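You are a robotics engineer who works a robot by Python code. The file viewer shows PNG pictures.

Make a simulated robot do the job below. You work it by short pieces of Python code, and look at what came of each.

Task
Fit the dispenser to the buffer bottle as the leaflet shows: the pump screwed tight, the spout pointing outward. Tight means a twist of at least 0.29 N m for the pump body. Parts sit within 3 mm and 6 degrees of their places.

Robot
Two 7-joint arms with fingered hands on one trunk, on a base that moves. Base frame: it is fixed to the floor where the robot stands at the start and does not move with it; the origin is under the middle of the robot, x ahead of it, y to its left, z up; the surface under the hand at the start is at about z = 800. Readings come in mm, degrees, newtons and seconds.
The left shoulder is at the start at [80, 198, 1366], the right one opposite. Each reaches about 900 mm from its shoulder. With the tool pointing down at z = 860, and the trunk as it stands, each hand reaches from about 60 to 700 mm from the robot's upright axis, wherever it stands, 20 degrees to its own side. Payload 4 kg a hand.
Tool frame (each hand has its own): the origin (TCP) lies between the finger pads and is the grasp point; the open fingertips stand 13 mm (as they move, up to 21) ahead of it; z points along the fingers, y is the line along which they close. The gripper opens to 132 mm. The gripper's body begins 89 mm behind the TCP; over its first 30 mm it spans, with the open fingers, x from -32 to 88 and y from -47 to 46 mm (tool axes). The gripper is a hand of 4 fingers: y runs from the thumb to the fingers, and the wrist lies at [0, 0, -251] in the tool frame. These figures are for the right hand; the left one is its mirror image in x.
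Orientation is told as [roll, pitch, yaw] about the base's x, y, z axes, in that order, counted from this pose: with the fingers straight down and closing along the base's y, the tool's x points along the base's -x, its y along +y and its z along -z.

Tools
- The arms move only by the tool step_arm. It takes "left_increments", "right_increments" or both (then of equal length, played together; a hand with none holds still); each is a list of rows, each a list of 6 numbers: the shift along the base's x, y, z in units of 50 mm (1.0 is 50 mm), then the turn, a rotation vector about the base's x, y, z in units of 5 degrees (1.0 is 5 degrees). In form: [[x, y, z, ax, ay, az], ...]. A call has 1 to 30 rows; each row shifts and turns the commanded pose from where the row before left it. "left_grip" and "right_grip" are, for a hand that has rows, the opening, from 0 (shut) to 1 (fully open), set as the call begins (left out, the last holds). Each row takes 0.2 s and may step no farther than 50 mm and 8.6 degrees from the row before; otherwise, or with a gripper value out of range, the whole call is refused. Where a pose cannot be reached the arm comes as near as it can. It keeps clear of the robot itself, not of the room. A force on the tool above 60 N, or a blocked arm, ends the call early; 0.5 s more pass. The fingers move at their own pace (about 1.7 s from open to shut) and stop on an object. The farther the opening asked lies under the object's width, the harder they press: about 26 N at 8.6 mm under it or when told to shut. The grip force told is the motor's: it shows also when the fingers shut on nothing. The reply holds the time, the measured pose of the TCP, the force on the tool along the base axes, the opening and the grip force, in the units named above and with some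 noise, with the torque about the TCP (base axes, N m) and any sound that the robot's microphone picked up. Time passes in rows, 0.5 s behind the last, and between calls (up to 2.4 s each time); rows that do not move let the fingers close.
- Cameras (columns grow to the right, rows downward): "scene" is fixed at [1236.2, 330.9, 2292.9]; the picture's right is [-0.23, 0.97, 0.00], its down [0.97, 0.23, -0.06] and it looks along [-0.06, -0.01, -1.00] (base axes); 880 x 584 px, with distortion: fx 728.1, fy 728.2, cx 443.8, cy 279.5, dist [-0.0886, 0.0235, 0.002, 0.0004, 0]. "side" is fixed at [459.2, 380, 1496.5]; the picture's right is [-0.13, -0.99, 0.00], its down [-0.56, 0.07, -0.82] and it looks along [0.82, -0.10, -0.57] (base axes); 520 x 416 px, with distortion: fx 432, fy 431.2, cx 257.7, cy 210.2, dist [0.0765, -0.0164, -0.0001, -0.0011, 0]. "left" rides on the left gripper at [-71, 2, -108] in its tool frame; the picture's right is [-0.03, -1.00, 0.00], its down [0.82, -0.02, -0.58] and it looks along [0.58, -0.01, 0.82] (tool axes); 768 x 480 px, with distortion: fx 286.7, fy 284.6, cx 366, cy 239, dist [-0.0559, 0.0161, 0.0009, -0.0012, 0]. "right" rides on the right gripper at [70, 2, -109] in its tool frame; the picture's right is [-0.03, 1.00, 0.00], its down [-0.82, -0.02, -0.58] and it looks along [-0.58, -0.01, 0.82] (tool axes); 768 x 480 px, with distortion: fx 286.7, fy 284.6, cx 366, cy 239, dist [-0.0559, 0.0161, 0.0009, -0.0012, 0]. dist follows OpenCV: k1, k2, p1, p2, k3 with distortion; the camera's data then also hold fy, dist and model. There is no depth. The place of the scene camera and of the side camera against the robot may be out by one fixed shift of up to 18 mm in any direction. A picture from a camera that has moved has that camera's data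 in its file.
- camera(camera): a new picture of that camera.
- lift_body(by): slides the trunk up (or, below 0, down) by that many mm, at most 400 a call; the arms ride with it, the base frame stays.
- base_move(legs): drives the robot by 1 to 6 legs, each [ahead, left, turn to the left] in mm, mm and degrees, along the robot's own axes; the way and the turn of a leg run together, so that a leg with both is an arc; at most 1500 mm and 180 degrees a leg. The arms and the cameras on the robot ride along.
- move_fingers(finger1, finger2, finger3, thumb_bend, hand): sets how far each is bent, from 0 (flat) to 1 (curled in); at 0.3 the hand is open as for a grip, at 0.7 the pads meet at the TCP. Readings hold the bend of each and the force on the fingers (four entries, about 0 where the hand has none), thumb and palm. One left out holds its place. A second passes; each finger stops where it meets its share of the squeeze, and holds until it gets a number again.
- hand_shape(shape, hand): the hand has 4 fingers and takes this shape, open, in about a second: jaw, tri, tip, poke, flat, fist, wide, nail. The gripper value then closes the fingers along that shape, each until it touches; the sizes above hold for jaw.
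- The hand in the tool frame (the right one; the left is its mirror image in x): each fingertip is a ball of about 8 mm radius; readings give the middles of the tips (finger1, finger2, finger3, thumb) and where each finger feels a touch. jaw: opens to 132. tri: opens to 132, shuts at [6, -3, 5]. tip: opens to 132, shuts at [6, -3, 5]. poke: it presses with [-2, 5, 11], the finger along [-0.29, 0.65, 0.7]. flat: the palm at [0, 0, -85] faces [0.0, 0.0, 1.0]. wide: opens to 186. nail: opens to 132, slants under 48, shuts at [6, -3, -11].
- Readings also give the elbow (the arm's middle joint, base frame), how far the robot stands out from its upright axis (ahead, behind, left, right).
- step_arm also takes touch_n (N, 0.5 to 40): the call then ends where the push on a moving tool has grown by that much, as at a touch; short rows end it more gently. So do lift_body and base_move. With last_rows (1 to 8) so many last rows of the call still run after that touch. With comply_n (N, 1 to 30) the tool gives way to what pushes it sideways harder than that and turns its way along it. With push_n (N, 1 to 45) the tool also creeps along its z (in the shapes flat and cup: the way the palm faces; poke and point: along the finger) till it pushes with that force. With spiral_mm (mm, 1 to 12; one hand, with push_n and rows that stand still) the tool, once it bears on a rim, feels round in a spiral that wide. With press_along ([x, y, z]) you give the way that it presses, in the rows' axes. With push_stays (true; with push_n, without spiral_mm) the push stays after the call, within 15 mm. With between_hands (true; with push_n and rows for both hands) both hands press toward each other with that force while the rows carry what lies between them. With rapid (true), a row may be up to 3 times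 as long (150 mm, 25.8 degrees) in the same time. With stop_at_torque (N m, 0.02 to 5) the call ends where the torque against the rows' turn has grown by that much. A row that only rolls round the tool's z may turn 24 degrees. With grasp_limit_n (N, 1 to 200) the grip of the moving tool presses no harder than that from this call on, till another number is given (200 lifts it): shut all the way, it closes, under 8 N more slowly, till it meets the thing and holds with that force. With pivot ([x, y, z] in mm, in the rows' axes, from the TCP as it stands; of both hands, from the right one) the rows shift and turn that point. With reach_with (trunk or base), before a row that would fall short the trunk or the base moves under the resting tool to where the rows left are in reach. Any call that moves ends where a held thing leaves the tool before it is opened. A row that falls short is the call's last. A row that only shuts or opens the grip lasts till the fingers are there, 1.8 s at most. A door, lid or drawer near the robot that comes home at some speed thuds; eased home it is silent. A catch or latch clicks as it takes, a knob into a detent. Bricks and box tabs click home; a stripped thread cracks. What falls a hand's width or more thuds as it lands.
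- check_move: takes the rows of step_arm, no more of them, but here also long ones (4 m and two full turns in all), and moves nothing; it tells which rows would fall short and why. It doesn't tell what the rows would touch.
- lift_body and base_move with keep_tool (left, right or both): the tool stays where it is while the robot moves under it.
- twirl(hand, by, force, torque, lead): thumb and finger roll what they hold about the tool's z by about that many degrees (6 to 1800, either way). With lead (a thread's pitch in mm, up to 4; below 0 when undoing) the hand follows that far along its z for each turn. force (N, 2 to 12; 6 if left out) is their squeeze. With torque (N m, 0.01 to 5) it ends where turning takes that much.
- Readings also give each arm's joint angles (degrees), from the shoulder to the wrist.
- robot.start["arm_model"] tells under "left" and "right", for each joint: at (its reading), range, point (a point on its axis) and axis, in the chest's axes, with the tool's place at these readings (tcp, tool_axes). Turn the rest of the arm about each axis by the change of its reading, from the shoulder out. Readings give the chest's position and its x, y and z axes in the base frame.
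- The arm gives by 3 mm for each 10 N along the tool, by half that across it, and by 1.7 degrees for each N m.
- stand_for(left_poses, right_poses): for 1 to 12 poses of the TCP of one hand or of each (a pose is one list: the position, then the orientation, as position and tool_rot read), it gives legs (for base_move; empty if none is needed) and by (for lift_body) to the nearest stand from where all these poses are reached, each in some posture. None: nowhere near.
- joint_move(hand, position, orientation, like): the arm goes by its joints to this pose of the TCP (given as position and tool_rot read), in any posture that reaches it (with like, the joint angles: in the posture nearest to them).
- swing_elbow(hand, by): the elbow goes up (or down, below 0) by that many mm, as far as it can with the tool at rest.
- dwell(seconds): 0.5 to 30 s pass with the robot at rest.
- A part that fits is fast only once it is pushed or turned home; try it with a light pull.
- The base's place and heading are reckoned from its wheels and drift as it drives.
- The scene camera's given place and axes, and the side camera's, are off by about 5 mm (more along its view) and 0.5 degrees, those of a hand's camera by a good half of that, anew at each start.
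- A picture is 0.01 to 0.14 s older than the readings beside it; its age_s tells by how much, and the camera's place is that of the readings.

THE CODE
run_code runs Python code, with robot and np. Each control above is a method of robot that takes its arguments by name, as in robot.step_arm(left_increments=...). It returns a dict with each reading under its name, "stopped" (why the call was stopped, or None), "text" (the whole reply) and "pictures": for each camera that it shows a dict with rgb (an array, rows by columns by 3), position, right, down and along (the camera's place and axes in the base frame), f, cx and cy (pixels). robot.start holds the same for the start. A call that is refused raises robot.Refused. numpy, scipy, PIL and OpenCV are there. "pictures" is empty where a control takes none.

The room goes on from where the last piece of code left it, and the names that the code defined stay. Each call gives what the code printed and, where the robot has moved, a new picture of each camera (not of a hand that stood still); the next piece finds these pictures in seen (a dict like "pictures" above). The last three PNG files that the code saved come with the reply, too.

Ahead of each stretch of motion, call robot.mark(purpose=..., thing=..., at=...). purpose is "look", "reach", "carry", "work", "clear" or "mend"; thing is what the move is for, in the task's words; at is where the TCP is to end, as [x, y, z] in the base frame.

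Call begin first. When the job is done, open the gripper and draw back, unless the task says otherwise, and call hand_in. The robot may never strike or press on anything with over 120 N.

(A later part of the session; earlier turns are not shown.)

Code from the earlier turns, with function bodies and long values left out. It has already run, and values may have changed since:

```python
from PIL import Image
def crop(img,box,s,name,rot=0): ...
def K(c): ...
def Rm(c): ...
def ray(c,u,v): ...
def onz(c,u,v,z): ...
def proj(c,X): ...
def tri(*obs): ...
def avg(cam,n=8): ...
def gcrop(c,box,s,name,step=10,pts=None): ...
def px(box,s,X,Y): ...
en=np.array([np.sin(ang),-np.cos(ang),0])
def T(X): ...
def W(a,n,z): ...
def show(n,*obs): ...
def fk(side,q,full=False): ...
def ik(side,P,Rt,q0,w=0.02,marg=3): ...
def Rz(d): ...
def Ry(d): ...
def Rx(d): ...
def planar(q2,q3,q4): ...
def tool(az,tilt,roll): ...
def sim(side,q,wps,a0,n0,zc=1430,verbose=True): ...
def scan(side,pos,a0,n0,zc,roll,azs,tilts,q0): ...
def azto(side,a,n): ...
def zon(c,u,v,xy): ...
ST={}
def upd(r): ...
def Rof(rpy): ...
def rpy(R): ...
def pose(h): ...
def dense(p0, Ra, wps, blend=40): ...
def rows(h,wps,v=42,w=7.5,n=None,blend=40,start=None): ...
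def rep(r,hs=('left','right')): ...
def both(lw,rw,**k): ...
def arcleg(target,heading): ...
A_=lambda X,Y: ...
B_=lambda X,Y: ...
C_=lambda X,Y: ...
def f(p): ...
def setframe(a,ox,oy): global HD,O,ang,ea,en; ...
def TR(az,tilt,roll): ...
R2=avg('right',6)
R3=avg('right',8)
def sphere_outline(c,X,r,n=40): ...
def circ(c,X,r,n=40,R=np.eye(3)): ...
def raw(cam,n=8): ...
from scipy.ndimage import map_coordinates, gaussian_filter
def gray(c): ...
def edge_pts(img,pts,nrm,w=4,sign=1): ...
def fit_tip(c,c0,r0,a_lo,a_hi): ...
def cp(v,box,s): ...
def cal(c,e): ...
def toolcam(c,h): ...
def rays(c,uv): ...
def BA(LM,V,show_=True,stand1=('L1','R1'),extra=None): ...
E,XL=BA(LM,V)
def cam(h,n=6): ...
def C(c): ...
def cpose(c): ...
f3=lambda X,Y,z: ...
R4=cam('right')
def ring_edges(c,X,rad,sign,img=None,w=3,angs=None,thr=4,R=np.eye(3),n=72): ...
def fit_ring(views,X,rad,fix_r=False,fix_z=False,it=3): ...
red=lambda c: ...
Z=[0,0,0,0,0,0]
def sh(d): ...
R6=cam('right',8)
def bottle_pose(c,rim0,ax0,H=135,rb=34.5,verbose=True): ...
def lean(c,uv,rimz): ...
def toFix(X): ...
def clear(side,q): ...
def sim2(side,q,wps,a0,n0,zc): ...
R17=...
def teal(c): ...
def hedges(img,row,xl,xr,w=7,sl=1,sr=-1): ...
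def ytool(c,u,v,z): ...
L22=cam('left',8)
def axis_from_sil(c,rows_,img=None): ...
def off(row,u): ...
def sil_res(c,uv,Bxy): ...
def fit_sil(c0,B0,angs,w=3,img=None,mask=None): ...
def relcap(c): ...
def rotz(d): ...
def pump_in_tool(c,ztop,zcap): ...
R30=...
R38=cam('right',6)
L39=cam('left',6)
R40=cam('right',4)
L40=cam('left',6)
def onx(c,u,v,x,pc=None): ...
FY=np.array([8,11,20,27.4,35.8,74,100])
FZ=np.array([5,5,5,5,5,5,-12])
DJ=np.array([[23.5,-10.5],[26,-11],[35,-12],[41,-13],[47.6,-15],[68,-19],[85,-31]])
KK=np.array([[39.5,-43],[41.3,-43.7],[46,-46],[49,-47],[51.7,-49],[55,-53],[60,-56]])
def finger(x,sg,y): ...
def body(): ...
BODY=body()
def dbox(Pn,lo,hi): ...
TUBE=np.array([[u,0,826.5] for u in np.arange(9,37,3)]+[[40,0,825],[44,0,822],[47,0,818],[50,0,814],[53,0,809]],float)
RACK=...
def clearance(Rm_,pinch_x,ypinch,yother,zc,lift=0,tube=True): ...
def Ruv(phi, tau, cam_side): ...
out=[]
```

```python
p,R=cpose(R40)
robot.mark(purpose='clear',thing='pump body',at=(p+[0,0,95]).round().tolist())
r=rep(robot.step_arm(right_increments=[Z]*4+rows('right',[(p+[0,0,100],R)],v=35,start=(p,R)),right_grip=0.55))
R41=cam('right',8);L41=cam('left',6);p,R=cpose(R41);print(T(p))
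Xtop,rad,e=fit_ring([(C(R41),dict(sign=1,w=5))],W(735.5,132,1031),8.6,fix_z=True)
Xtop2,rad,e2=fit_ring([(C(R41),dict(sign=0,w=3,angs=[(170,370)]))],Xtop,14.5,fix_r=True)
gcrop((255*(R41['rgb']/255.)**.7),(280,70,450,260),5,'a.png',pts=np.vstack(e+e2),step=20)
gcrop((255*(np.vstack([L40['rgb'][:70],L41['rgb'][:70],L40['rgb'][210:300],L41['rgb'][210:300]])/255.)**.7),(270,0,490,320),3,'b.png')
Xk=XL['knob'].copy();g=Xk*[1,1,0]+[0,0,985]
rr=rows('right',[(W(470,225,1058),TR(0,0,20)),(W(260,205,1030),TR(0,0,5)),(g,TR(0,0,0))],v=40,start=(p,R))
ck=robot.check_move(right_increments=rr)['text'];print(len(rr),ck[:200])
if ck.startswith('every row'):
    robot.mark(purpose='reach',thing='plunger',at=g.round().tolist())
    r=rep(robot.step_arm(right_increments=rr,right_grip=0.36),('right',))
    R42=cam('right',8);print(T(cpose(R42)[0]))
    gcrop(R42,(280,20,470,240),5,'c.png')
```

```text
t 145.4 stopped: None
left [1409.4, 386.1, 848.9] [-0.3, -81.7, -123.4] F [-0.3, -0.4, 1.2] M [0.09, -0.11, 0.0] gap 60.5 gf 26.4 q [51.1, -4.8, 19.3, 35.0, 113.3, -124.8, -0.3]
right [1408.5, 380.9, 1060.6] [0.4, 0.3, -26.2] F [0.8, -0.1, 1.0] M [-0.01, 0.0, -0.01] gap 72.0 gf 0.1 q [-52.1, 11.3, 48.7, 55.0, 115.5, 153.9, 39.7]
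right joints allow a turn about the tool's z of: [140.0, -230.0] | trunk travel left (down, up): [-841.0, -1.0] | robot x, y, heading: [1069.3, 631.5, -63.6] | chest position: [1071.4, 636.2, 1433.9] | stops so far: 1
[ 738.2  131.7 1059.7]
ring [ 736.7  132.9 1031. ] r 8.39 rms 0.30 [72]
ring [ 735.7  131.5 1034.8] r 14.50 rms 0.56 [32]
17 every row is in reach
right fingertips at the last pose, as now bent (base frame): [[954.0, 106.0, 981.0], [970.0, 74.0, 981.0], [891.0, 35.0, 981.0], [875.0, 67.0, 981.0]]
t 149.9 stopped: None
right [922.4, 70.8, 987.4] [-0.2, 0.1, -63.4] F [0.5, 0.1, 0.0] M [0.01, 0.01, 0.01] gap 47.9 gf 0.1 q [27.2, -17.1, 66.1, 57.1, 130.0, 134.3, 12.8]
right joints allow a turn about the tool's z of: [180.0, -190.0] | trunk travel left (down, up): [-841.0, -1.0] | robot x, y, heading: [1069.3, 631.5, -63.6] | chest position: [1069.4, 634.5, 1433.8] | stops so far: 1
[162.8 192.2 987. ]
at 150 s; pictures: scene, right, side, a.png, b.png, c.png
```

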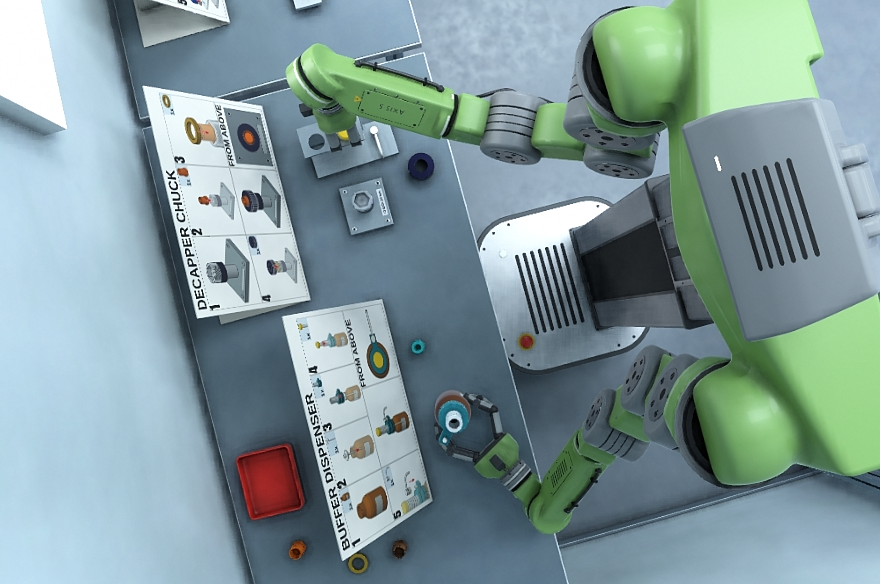

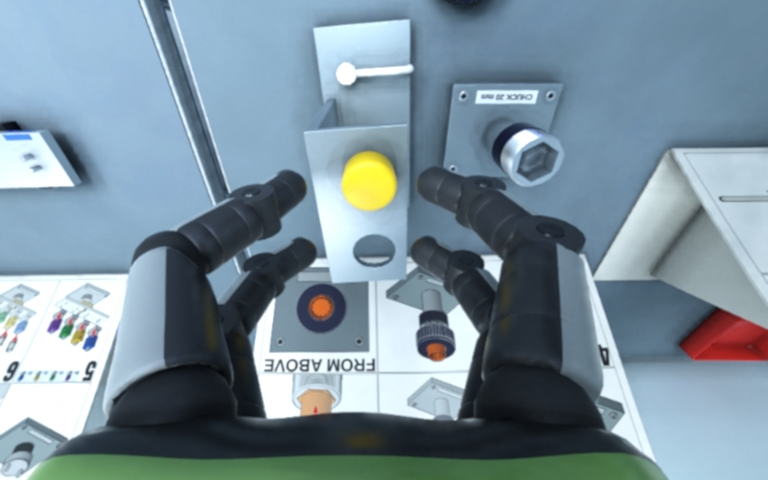

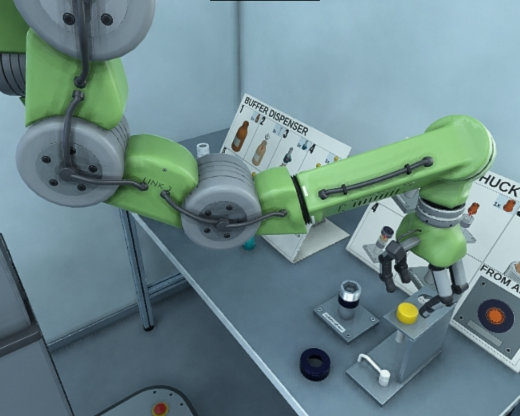

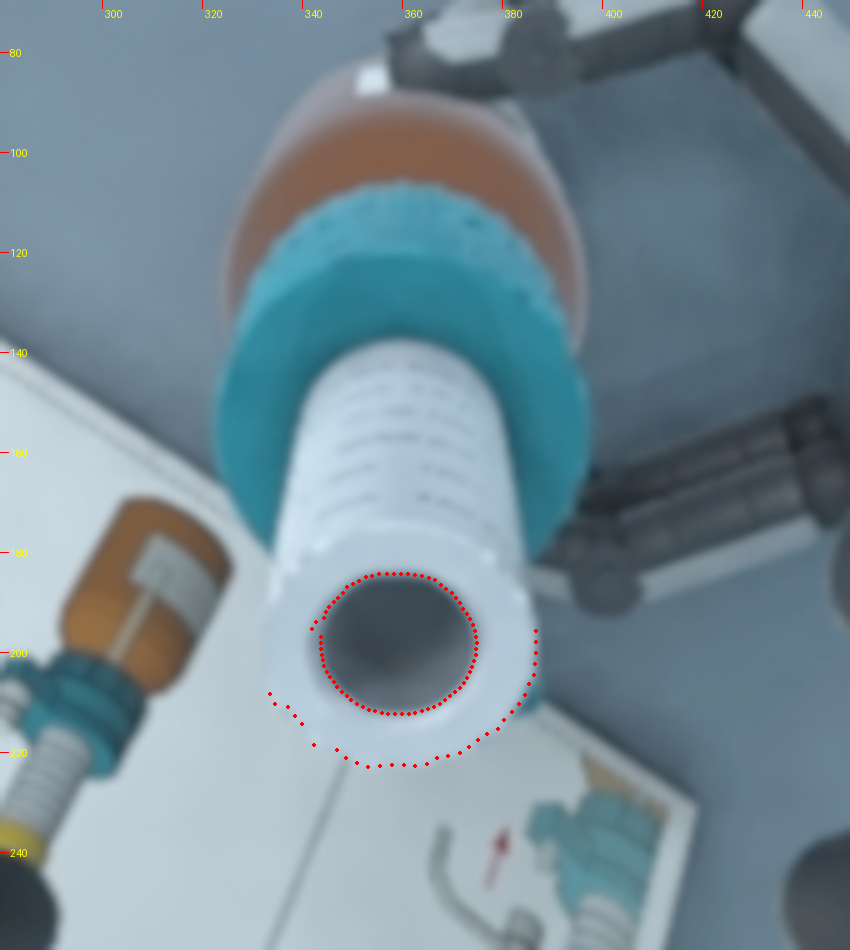

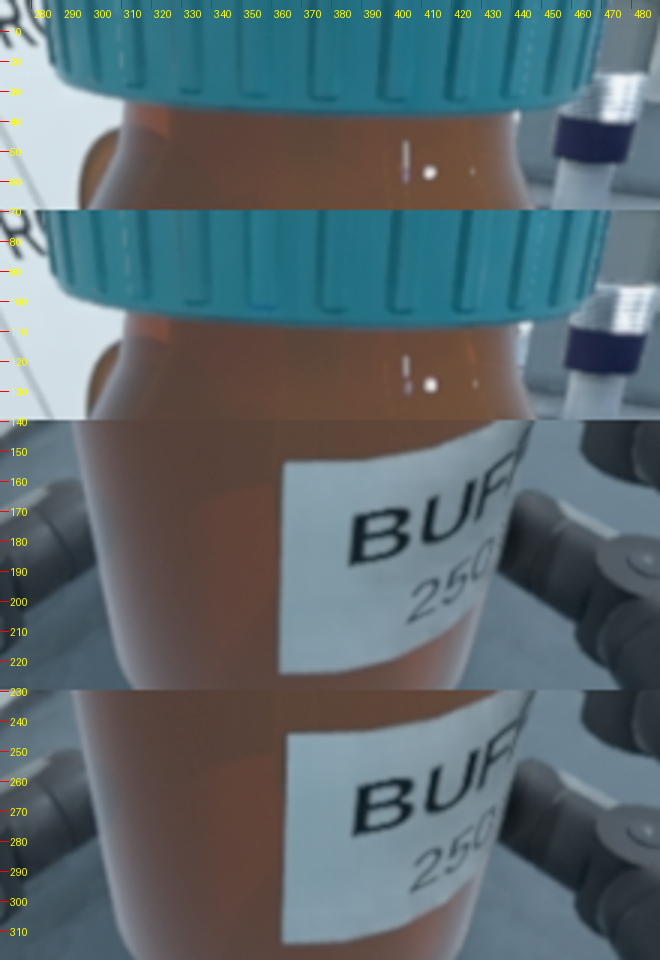

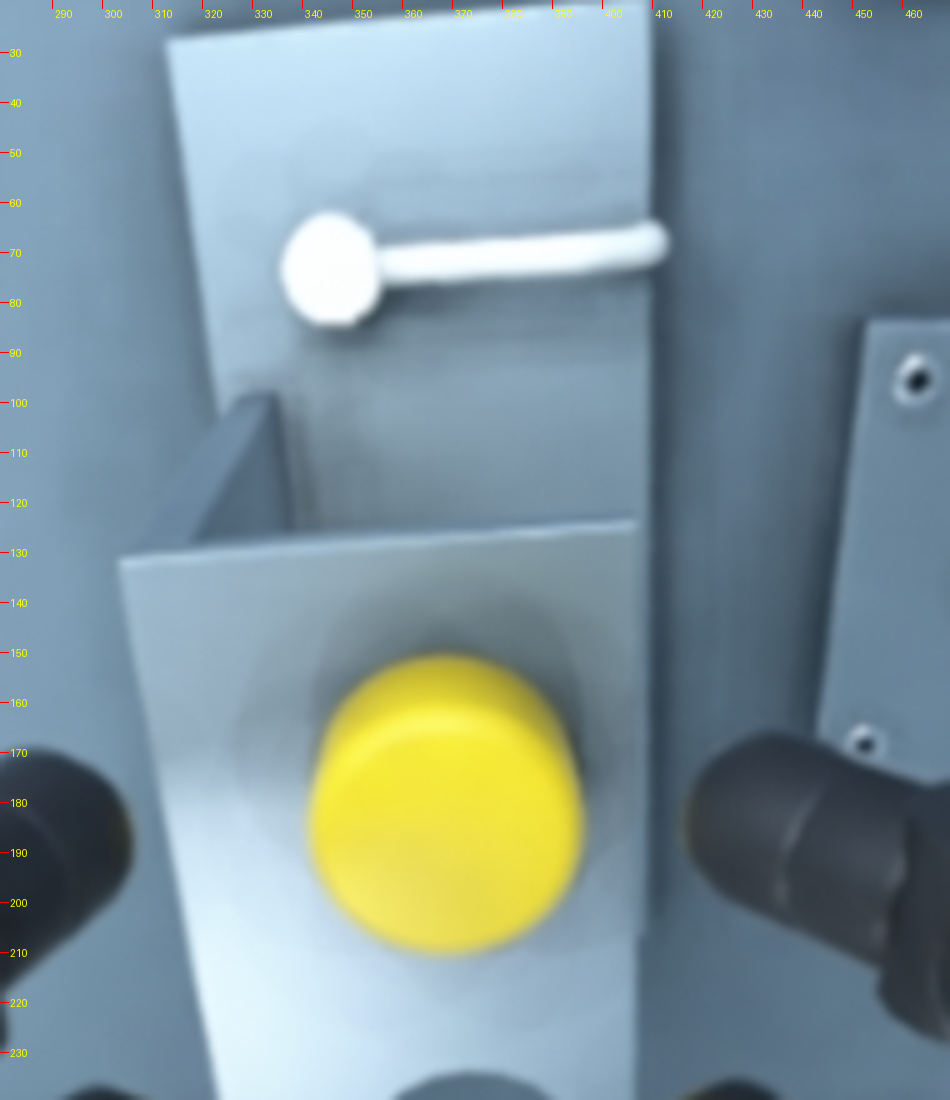

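```python
import inspect
print(ST.keys() if hasattr(ST,'keys') else ST)
print(pose('right'))
```

```text
dict_keys(['stopped', 'clock', 'left_position', 'left_tool_rot', 'left_contact_force', 'left_ft_torque', 'left_finger_gap', 'left_gripper_force', 'left_shape', 'left_bend', 'left_finger forces', 'left_fingertips', 'left_joint angles', 'left_elbow', 'right_position', 'right_tool_rot', 'right_contact_force', 'right_ft_torque', 'right_finger_gap', 'right_gripper_force', 'right_shape', 'right_bend', 'right_finger forces', 'right_fingertips', 'right_joint angles', 'right_elbow', 'trunk travel left (down, up)', 'robot x, y, heading', 'stands out', 'chest position', 'chest axes', 'arm_model', "left joints allow a turn about the tool's z of", 'cut short', "right joints allow a turn about the tool's z of", 'right_touch', 'stopped in row 6 (right hand)', 'left_mean force', 'left_touch', 'right_mean force', 'stopped in row 6 (left hand)', 'stops so far', 'stopped in row 4 (left hand)', 'stopped in row 8 (right hand)', 'stopped in row 10 (right hand)', 'stopped in row 12 (right hand)', 'stopped in row 7 (right hand)'])
(array([922.4,  70.8, 987.4]), array([[-0.4,  0.9, -0. ],
       [ 0.9,  0.4, -0. ],
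       [ 0. , -0. , -1. ]]))
at 150 s; pictures: none, as the robot has not moved
```

```python
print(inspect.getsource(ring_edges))
R43=cam('right',8)
Image.fromarray(R43['rgb']).resize((1536,960),Image.BICUBIC).save('a.png')
gcrop(R43,(290,40,450,240),5,'b.png')
S43=avg('side',8);Image.fromarray(S43['rgb']).resize((1560,1248),Image.BICUBIC).save('c.png')
p,R=cpose(R43);print(T(p),R)
print(ST['right_fingertips'])
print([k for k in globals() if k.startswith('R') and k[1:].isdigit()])
```

```text
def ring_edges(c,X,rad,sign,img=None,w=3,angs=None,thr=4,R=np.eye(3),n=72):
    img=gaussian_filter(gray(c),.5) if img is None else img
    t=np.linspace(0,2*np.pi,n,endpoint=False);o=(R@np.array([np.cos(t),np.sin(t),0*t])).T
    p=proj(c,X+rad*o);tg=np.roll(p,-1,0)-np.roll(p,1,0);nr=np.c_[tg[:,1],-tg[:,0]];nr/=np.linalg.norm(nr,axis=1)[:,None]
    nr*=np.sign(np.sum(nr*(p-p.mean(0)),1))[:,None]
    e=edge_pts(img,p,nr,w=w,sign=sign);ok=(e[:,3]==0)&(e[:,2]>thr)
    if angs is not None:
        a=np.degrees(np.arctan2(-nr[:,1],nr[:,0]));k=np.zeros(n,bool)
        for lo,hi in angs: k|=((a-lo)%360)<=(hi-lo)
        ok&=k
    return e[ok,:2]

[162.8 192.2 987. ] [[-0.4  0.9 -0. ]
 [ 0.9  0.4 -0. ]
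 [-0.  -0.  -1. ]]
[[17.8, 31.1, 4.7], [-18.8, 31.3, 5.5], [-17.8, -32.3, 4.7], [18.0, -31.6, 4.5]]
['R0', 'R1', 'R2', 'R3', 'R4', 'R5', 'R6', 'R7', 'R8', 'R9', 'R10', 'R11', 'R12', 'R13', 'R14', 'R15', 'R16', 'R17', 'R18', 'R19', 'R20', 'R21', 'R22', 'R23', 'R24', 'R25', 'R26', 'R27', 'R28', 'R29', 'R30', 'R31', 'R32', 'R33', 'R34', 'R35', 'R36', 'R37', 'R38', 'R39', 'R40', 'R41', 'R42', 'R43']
at 150 s; pictures: a.png, b.png, c.png
```

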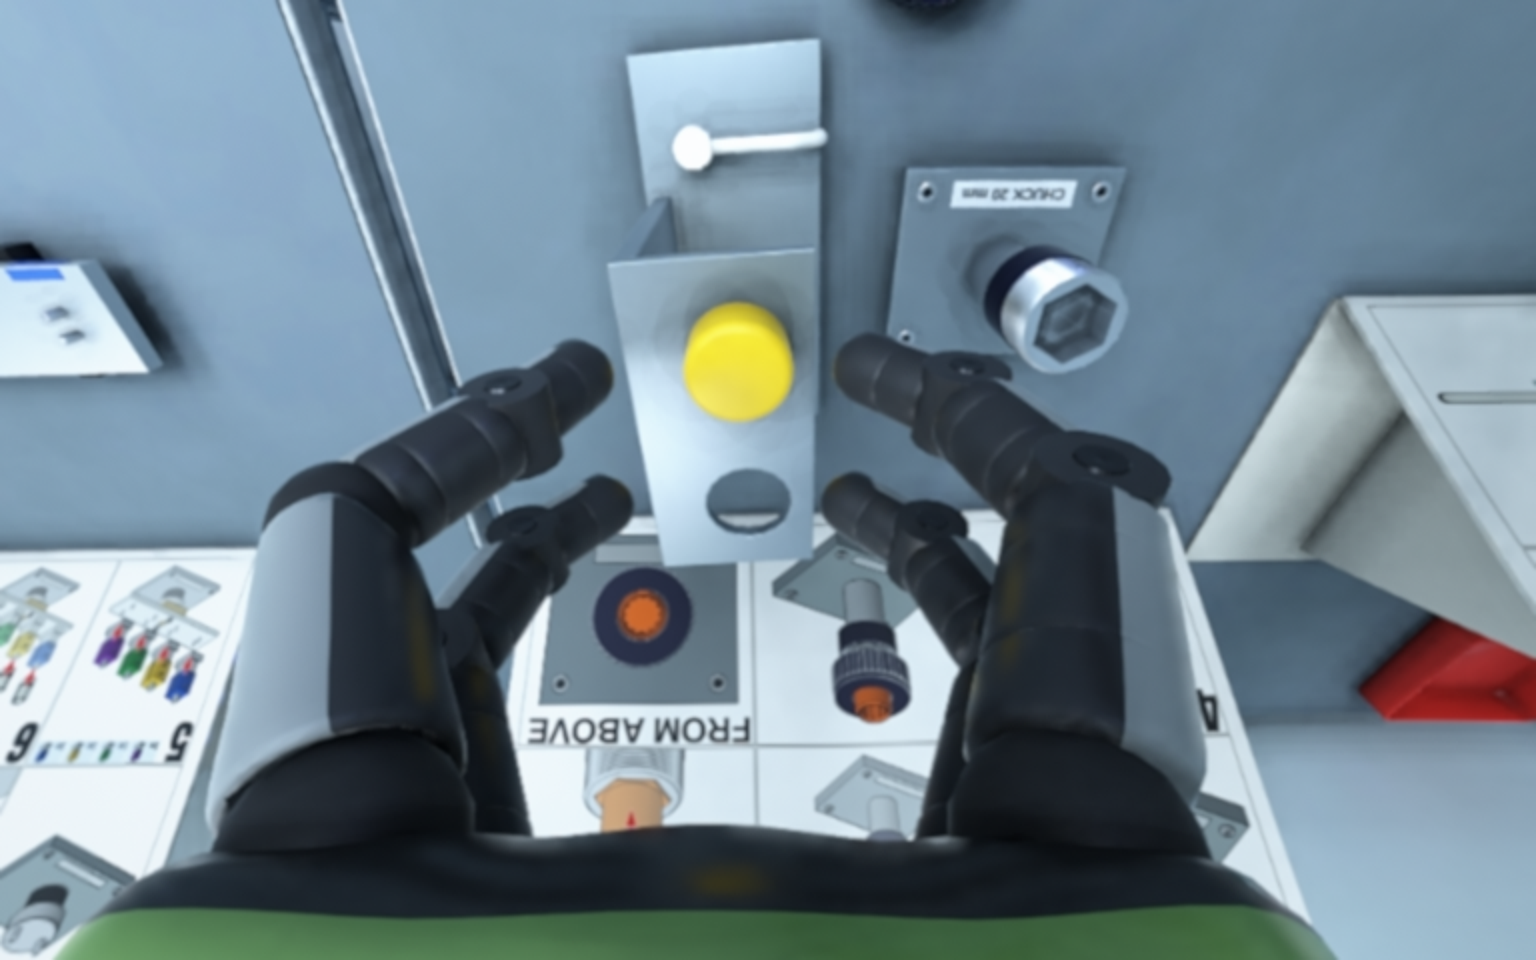

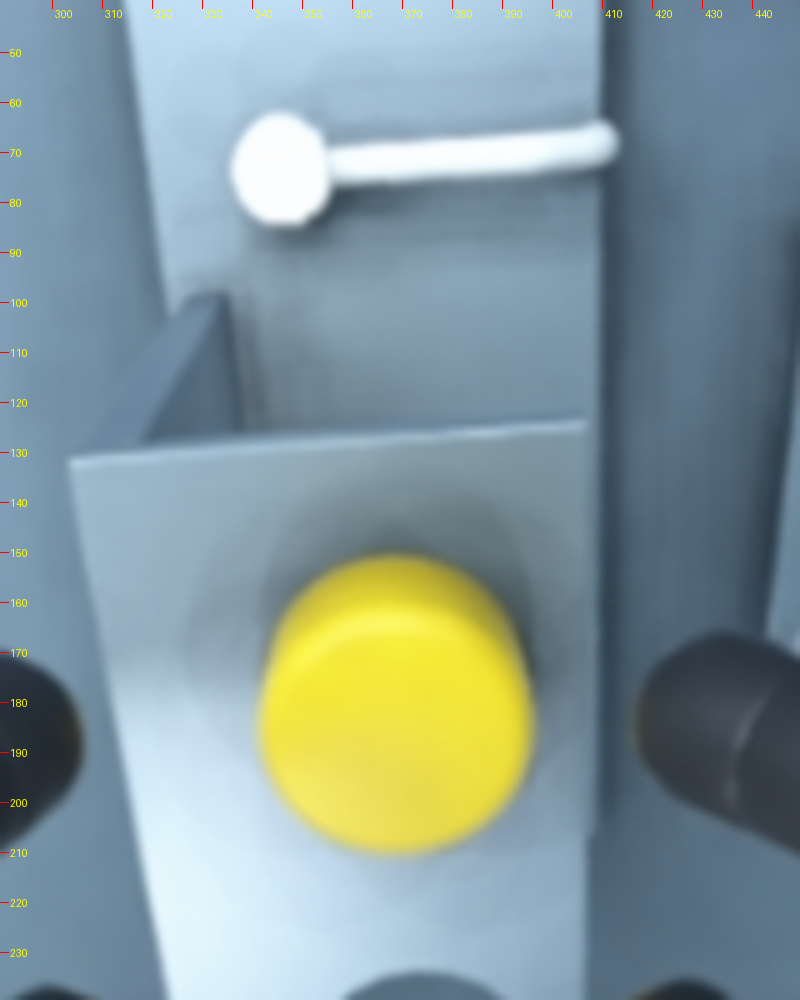

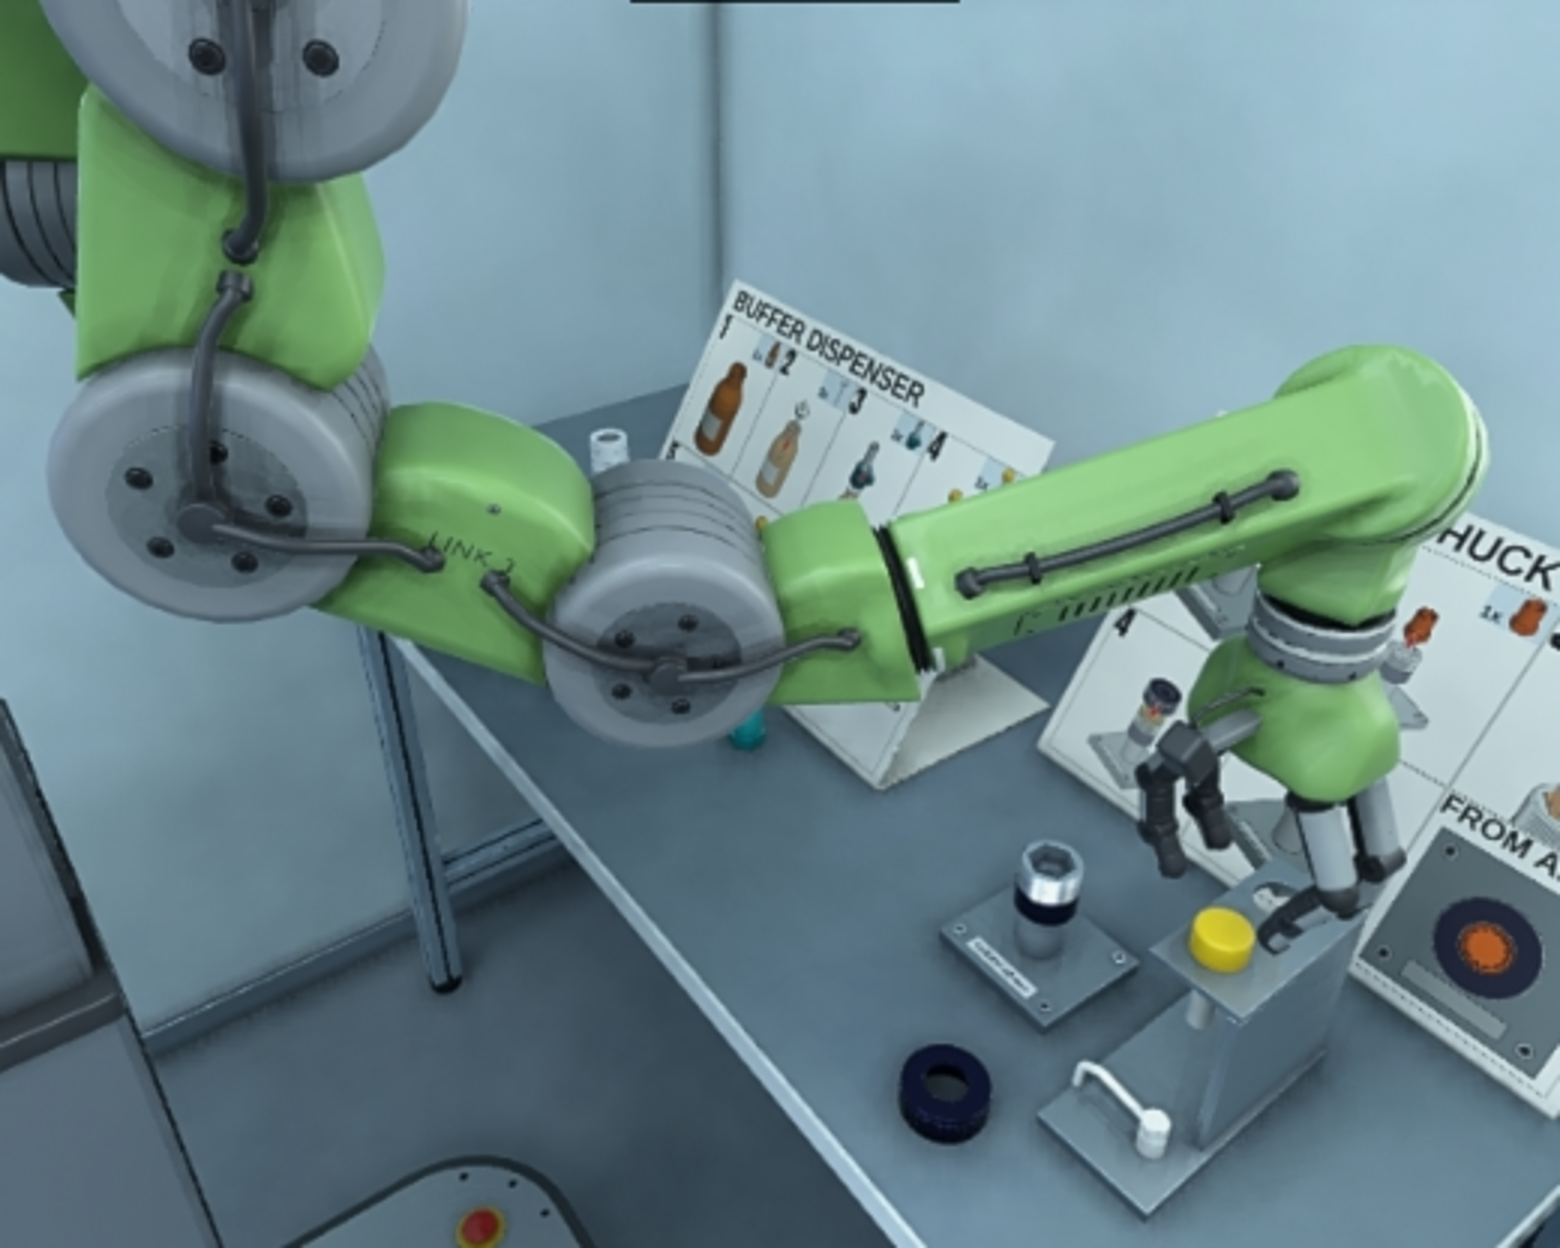

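```python
c=C(R43)
rgb=R43['rgb'].astype(float)
yel=gaussian_filter((rgb[...,0]+rgb[...,1])/2-rgb[...,2],.5)
for z in [940,942,944,946]:
    X0=onz(c,368.5,185,z)
    Xt,rt,es=fit_ring([(c,dict(sign=-1,w=3,angs=[(170,370)],img=yel))],X0,16,fix_z=True)
for z in [924,926,928]:
    X0=W(165,192,z)
    Xb,rb,es2=fit_ring([(c,dict(sign=-1,w=3,angs=[(25,155)],img=yel))],X0,16,fix_z=True,fix_r=True)
for z in [924,926,928]:
    a=T(onz(c,303,131.3,z));b=T(onz(c,406.7,123.8,z));print(z,a,b,np.linalg.norm(a-b))
print(T(onz(c,345.5,73.5,831)),T(onz(c,410,68,820)))
```

```text
ring [165.8 194.1 940. ] r 15.88 rms 0.07 [41]
ring [165.8 193.1 942. ] r 15.68 rms 0.07 [41]
ring [165.8 192.2 944. ] r 15.47 rms 0.07 [41]
ring [165.8 191.3 946. ] r 15.26 rms 0.07 [41]
ring [165.8 193.9 924. ] r 16.00 rms 0.07 [25]
ring [165.8 193.2 926. ] r 16.00 rms 0.11 [25]
ring [165.8 192.6 928. ] r 16.00 rms 0.15 [25]
924 [128.1 165.2 924. ] [188.2 162.3 924. ] 60.18216971664488
926 [128.5 164.7 926. ] [188.  161.8 926. ] 59.479463264657426
928 [129.  164.2 928. ] [187.7 161.3 928. ] 58.77675681267008
[148.3 143.  831. ] [201.8 140.8 820. ]
at 150 s; pictures: none, as the robot has not moved
```

```python
Xg=W(165.8,193.4,942.5)
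robot.mark(purpose='reach',thing='plunger',at=Xg.tolist())
rw=rows('right',[(W(165.6,193.3,962),TR(0,0,0)),(Xg,None)],v=14,blend=10)
print(len(rw))
r=rep(robot.step_arm(right_increments=rw,right_grip=30/132),('right',))
R44=cam('right',6);p,R=cpose(R44);print(T(p))
Image.fromarray(R44['rgb']).resize((1536,960),Image.BICUBIC).save('a.png')
rgb=R44['rgb'].astype(float);yel=gaussian_filter((rgb[...,0]+rgb[...,1])/2-rgb[...,2],.5)
c=C(R44)
Xt,rt,es=fit_ring([(c,dict(sign=-1,w=4,angs=[(170,370)],img=yel))],W(165.8,193.5,941),15.8)
print(R.T@(Xt-p),r['right_fingertips'])
```

```text
5
t 151.3 stopped: None
right [926.3, 69.7, 943.1] [0.1, -0.5, -63.4] F [0.9, -0.1, 2.0] M [0.04, 0.07, 0.0] gap 29.4 gf 0.1 q [27.0, -14.7, 57.3, 58.4, 136.4, 125.2, 19.0]
right joints allow a turn about the tool's z of: [160.0, -200.0] | trunk travel left (down, up): [-841.0, -1.0] | robot x, y, heading: [1069.3, 631.5, -63.5] | chest position: [1069.6, 634.8, 1433.9] | stops so far: 1
[165.2 195.  941.9]
ring [ 168.1  129.2 1042.4] r 1.09 rms 0.10 [41]
[  64.9    3.1 -101. ] [[18.1, 21.6, 5.0], [-18.4, 23.0, 5.5], [-18.5, -22.5, 4.9], [18.2, -22.1, 5.3]]
at 151 s; pictures: scene, right, side, a.png
```

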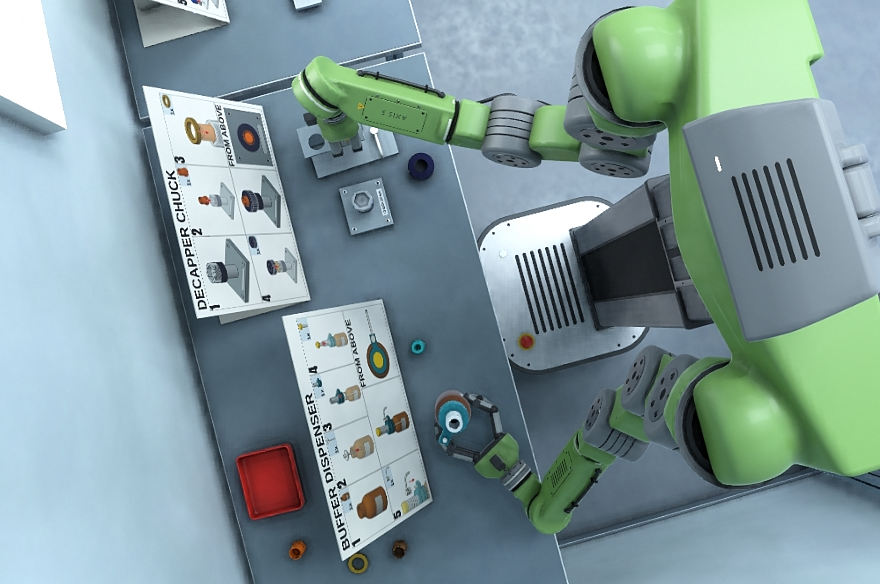

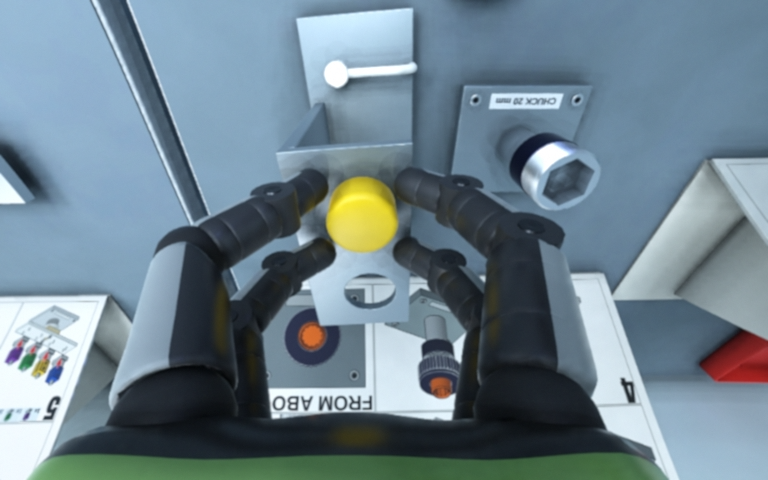

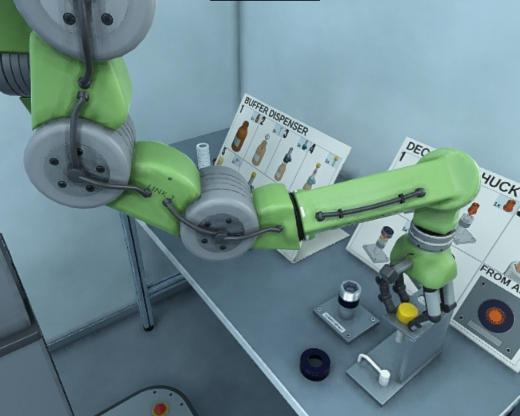

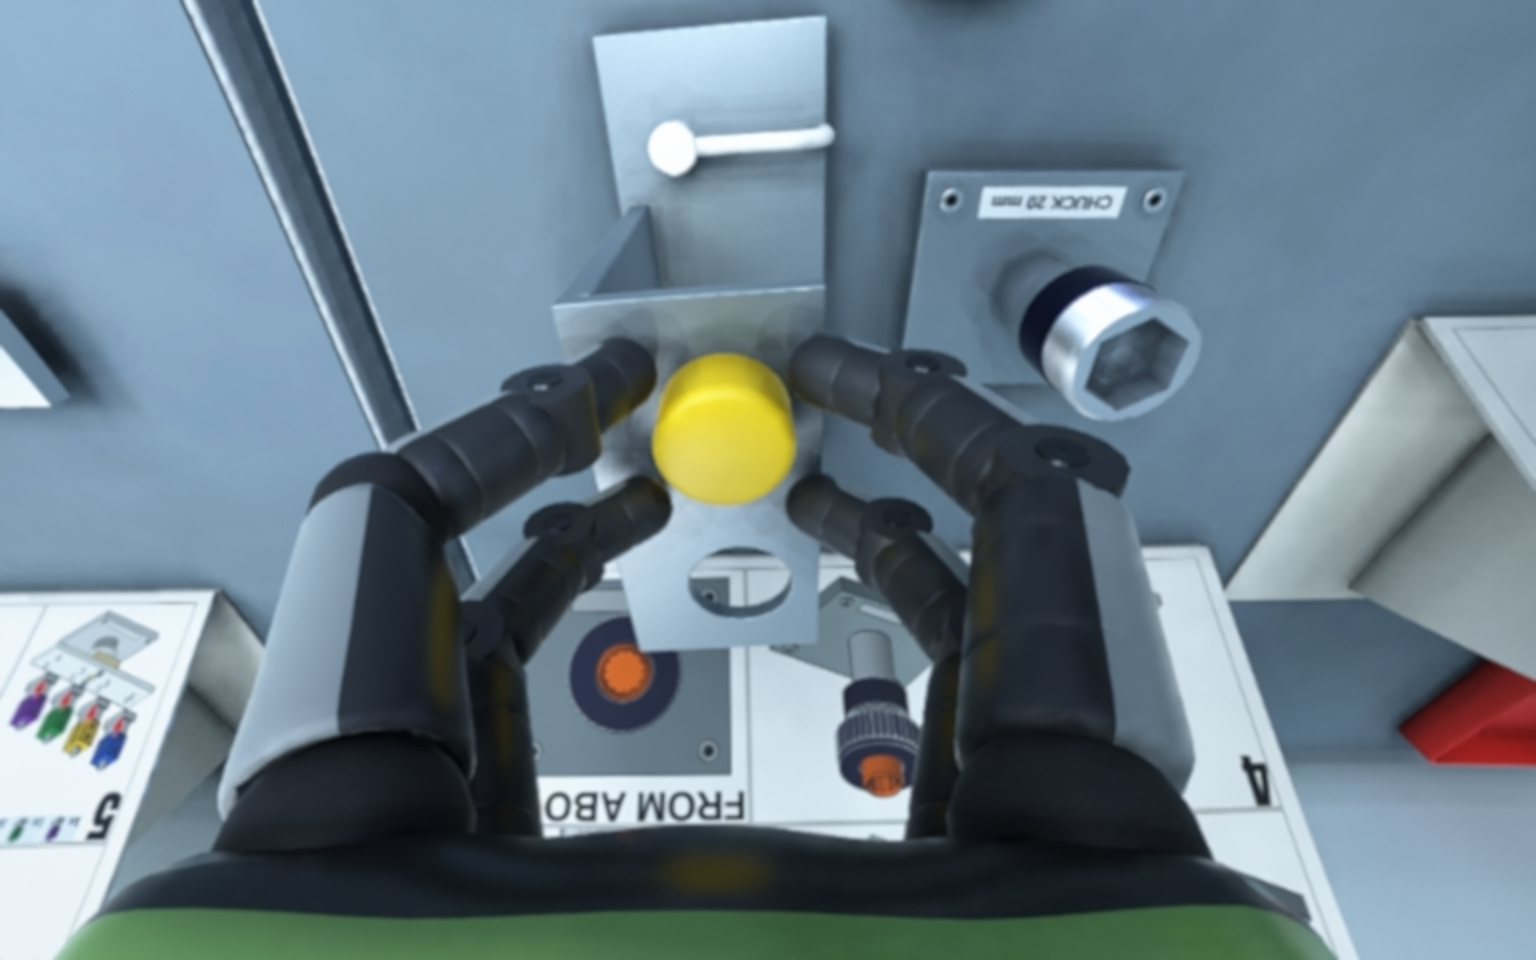

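```python
Xt,rt,es=fit_ring([(c,dict(sign=-1,w=4,angs=[(170,370)],img=yel))],W(165.8,193.5,941),15.8,fix_r=True)
print(R.T@(Xt-p))
Xb,rb,es2=fit_ring([(c,dict(sign=-1,w=3,angs=[(35,145)],img=yel))],Xt-[0,0,17],16,fix_z=True,fix_r=True)
print(R.T@(Xb-p))
SC=avg('scene',8)
gcrop(SC,(270,280,560,584),4,'a.png',step=20)
```

```text
ring [164.9 193.3 942.1] r 15.80 rms 0.10 [41]
[ 1.6 -0.4 -0.2]
ring [165.  193.7 925.1] r 16.00 rms 0.14 [23]
[ 1.4 -0.3 16.8]
at 151 s; pictures: a.png
```

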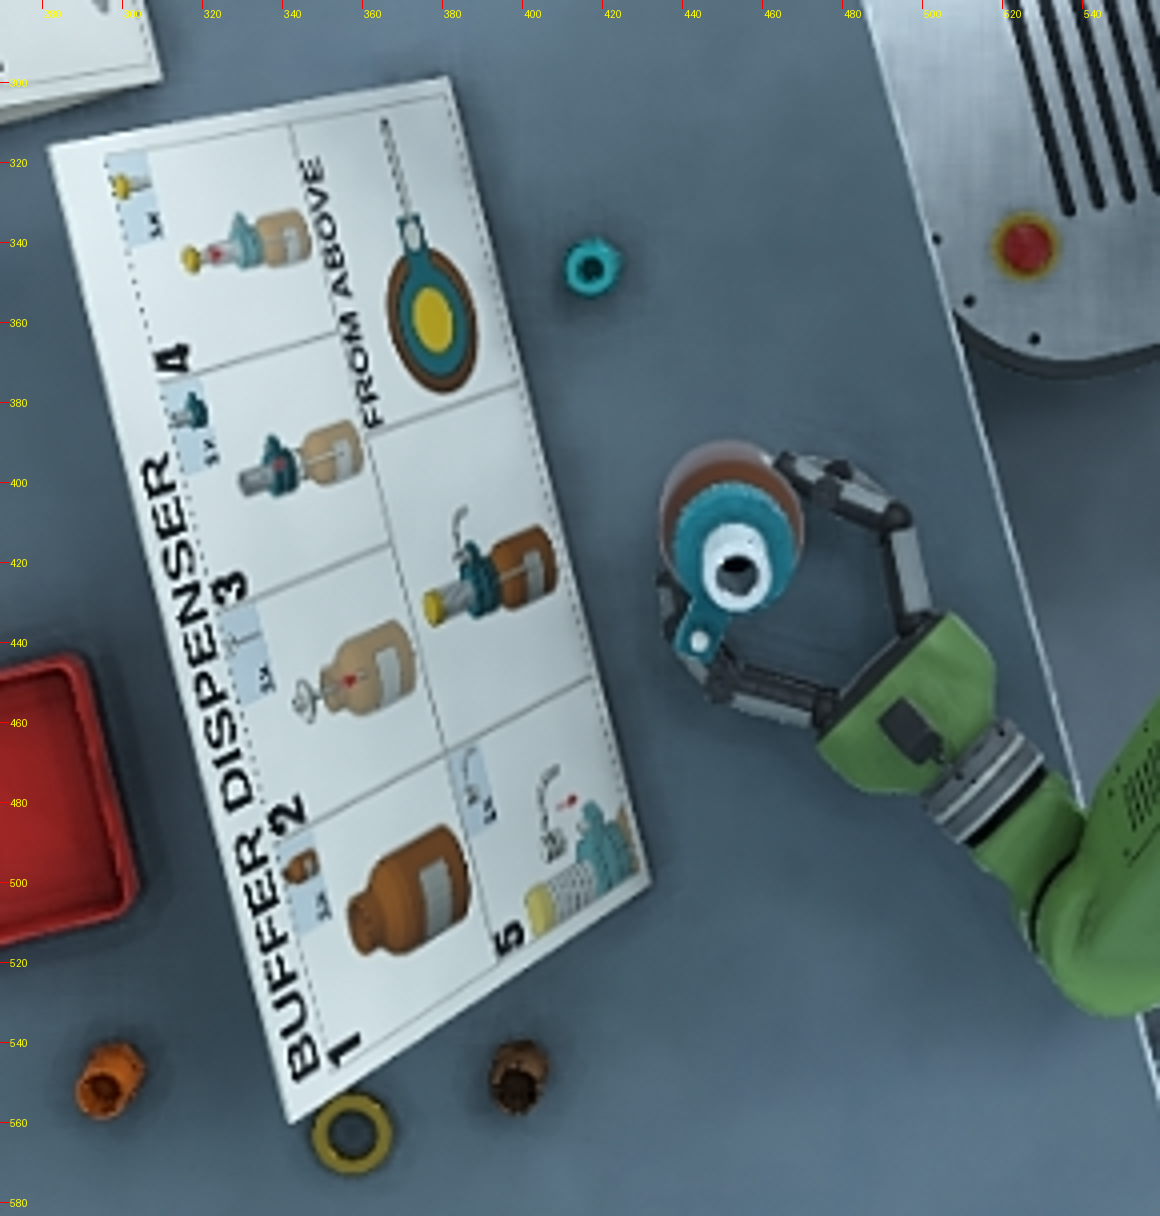

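```python
robot.mark(purpose='reach',thing='plunger',at=W(165,193.5,942).tolist())
r=rep(robot.step_arm(right_increments=[sh(-1.4*en),Z,Z,Z],right_grip=0,grasp_limit_n=6),('right',))
print(r['right_fingertips'],r['right_finger forces'],r.get('right_touch'))
R45=cam('right',6);p,R=cpose(R45);print(T(p))
gcrop(R45,(280,140,450,300),6,'a.png')
def yimg(c):
    rgb=c['rgb'].astype(float);return gaussian_filter((rgb[...,0]+rgb[...,1])/2-rgb[...,2],.5)
def knob_in_tool(cc):
    p,R=cpose(cc);c=C(cc);yel=yimg(cc)
    Xt,rt,es=fit_ring([(c,dict(sign=-1,w=4,angs=[(170,370)],img=yel))],p+R@np.array([0,0,0.]),15.8,fix_r=True)
    Xb,rb,es2=fit_ring([(c,dict(sign=-1,w=3,angs=[(50,130)],img=yel))],Xt-[0,0,17],16,fix_z=True,fix_r=True)
    print(R.T@(Xt-p),R.T@(Xb-p))
knob_in_tool(R45)
```

```text
t 152.6 stopped: None
right [925.7, 71.6, 943.0] [0.1, -0.6, -63.4] F [1.5, 1.5, 4.9] M [-0.02, -0.12, 0.01] gap 9.9 gf 1.0 q [27.1, -15.1, 57.5, 58.7, 136.4, 125.3, 18.8]
right joints allow a turn about the tool's z of: [160.0, -200.0] | trunk travel left (down, up): [-841.0, -1.0] | robot x, y, heading: [1069.3, 631.5, -63.5] | chest position: [1070.3, 635.2, 1433.1] | stops so far: 1
[[17.6, 16.5, 5.1], [-18.1, 9.8, 5.7], [-17.9, -10.9, 5.1], [18.2, -15.7, 6.5]] [0.1, 5.9, 0.7, 0.0, 1.6, 0.0] [None, [-15.3, 8.7, 13.1], [-12.1, -8.4, 4.8], [15.8, -12.0, 8.8]]
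[167.4 193.4 941.8]
ring [167.4 194.2 940.9] r 15.80 rms 0.31 [41]
ring [167.5 194.1 923.9] r 16.00 rms 0.68 [13]
[-0.8  0.1  0.9] [-0.5  0.1 17.9]
at 153 s; pictures: scene, right, side, a.png
```

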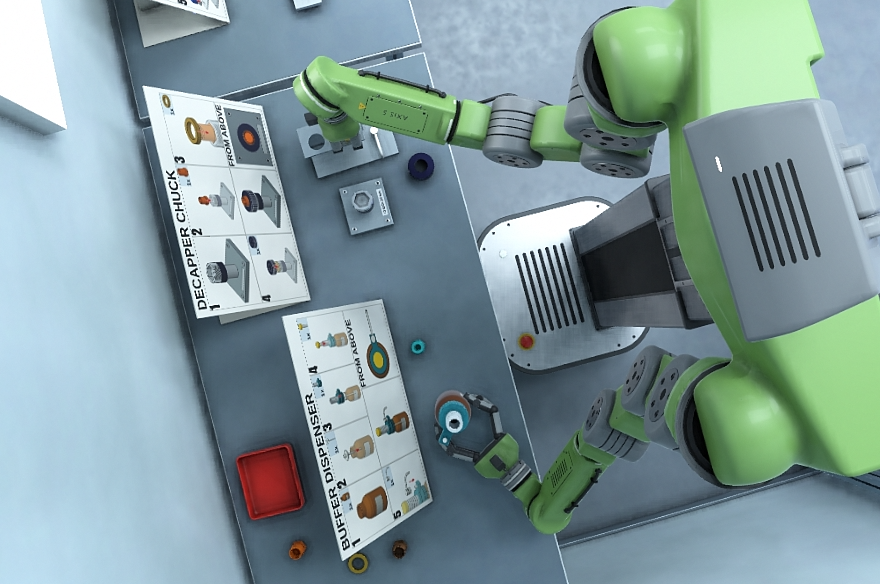

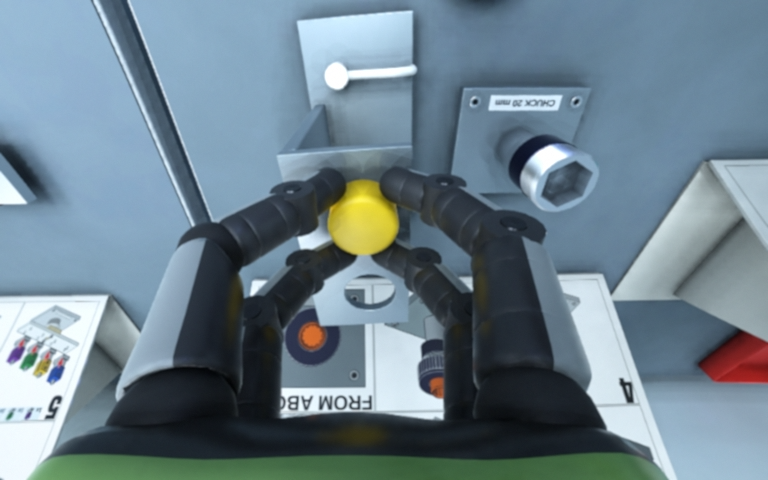

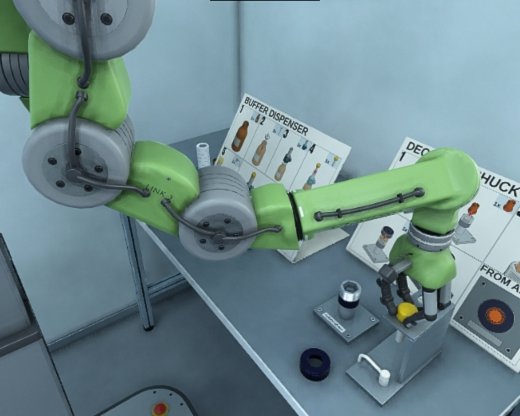

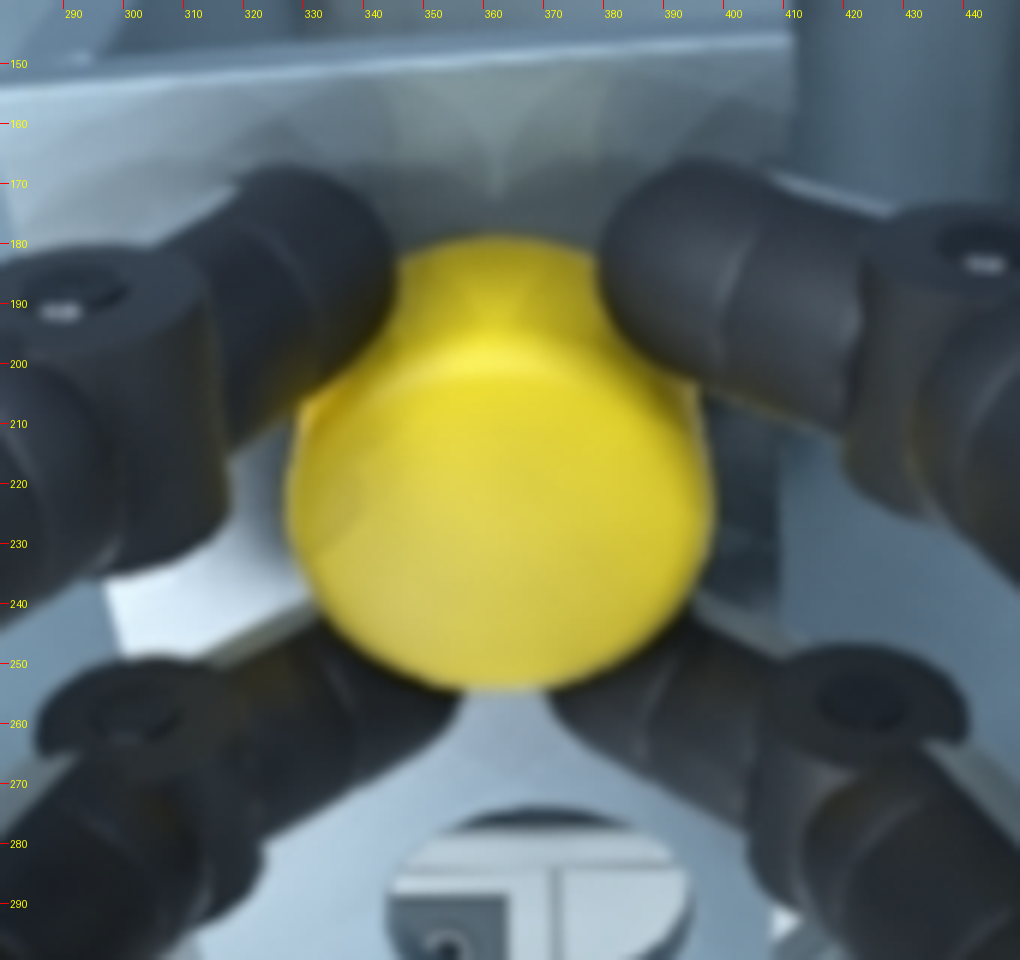

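```python
robot.mark(purpose='carry',thing='plunger',at=W(166,193.5,968).tolist())
r=rep(robot.step_arm(right_increments=[sh([0,0,2]),sh([0,0,8]),sh([0,0,15])]),('right',))
print(r['right_fingertips'],r['right_finger forces'],r.get('right_touch'))
R46=cam('right',6);p,R=cpose(R46);print(T(p))
gcrop(R46,(280,120,450,300),6,'a.png')
knob_in_tool(R46)
S46=avg('side',8);gcrop(S46,(360,260,460,380),9,'b.png')
```

```text
t 153.6 stopped: None
right [925.7, 72.5, 966.8] [0.2, -0.6, -63.5] F [-0.3, 0.9, -0.8] M [0.04, 0.0, 0.0] gap 10.9 gf 4.8 q [27.1, -17.4, 64.0, 56.6, 134.2, 128.8, 16.7]
right joints allow a turn about the tool's z of: [170.0, -200.0] | trunk travel left (down, up): [-841.0, -1.0] | robot x, y, heading: [1069.3, 631.5, -63.6] | chest position: [1070.1, 634.9, 1433.0] | stops so far: 1
[[18.0, 13.4, 3.9], [-18.2, 7.3, 4.6], [-17.6, -9.1, 4.6], [19.4, -14.1, 4.6]] [3.7, 4.1, 4.0, 0.1, 5.3, 0.0] [[13.4, 8.7, 3.8], [-13.1, 4.2, 5.1], [-12.8, -6.3, 4.8], [14.7, -10.4, 4.9]]
[167.5 193.5 965.7]
ring [166.5 195.6 963.6] r 15.80 rms 0.38 [41]
ring [166.5 194.7 946.6] r 16.00 rms 0.74 [11]
[-2.1 -1.   2.2] [-1.  -1.  19.1]
at 154 s; pictures: scene, right, side, a.png, b.png
```

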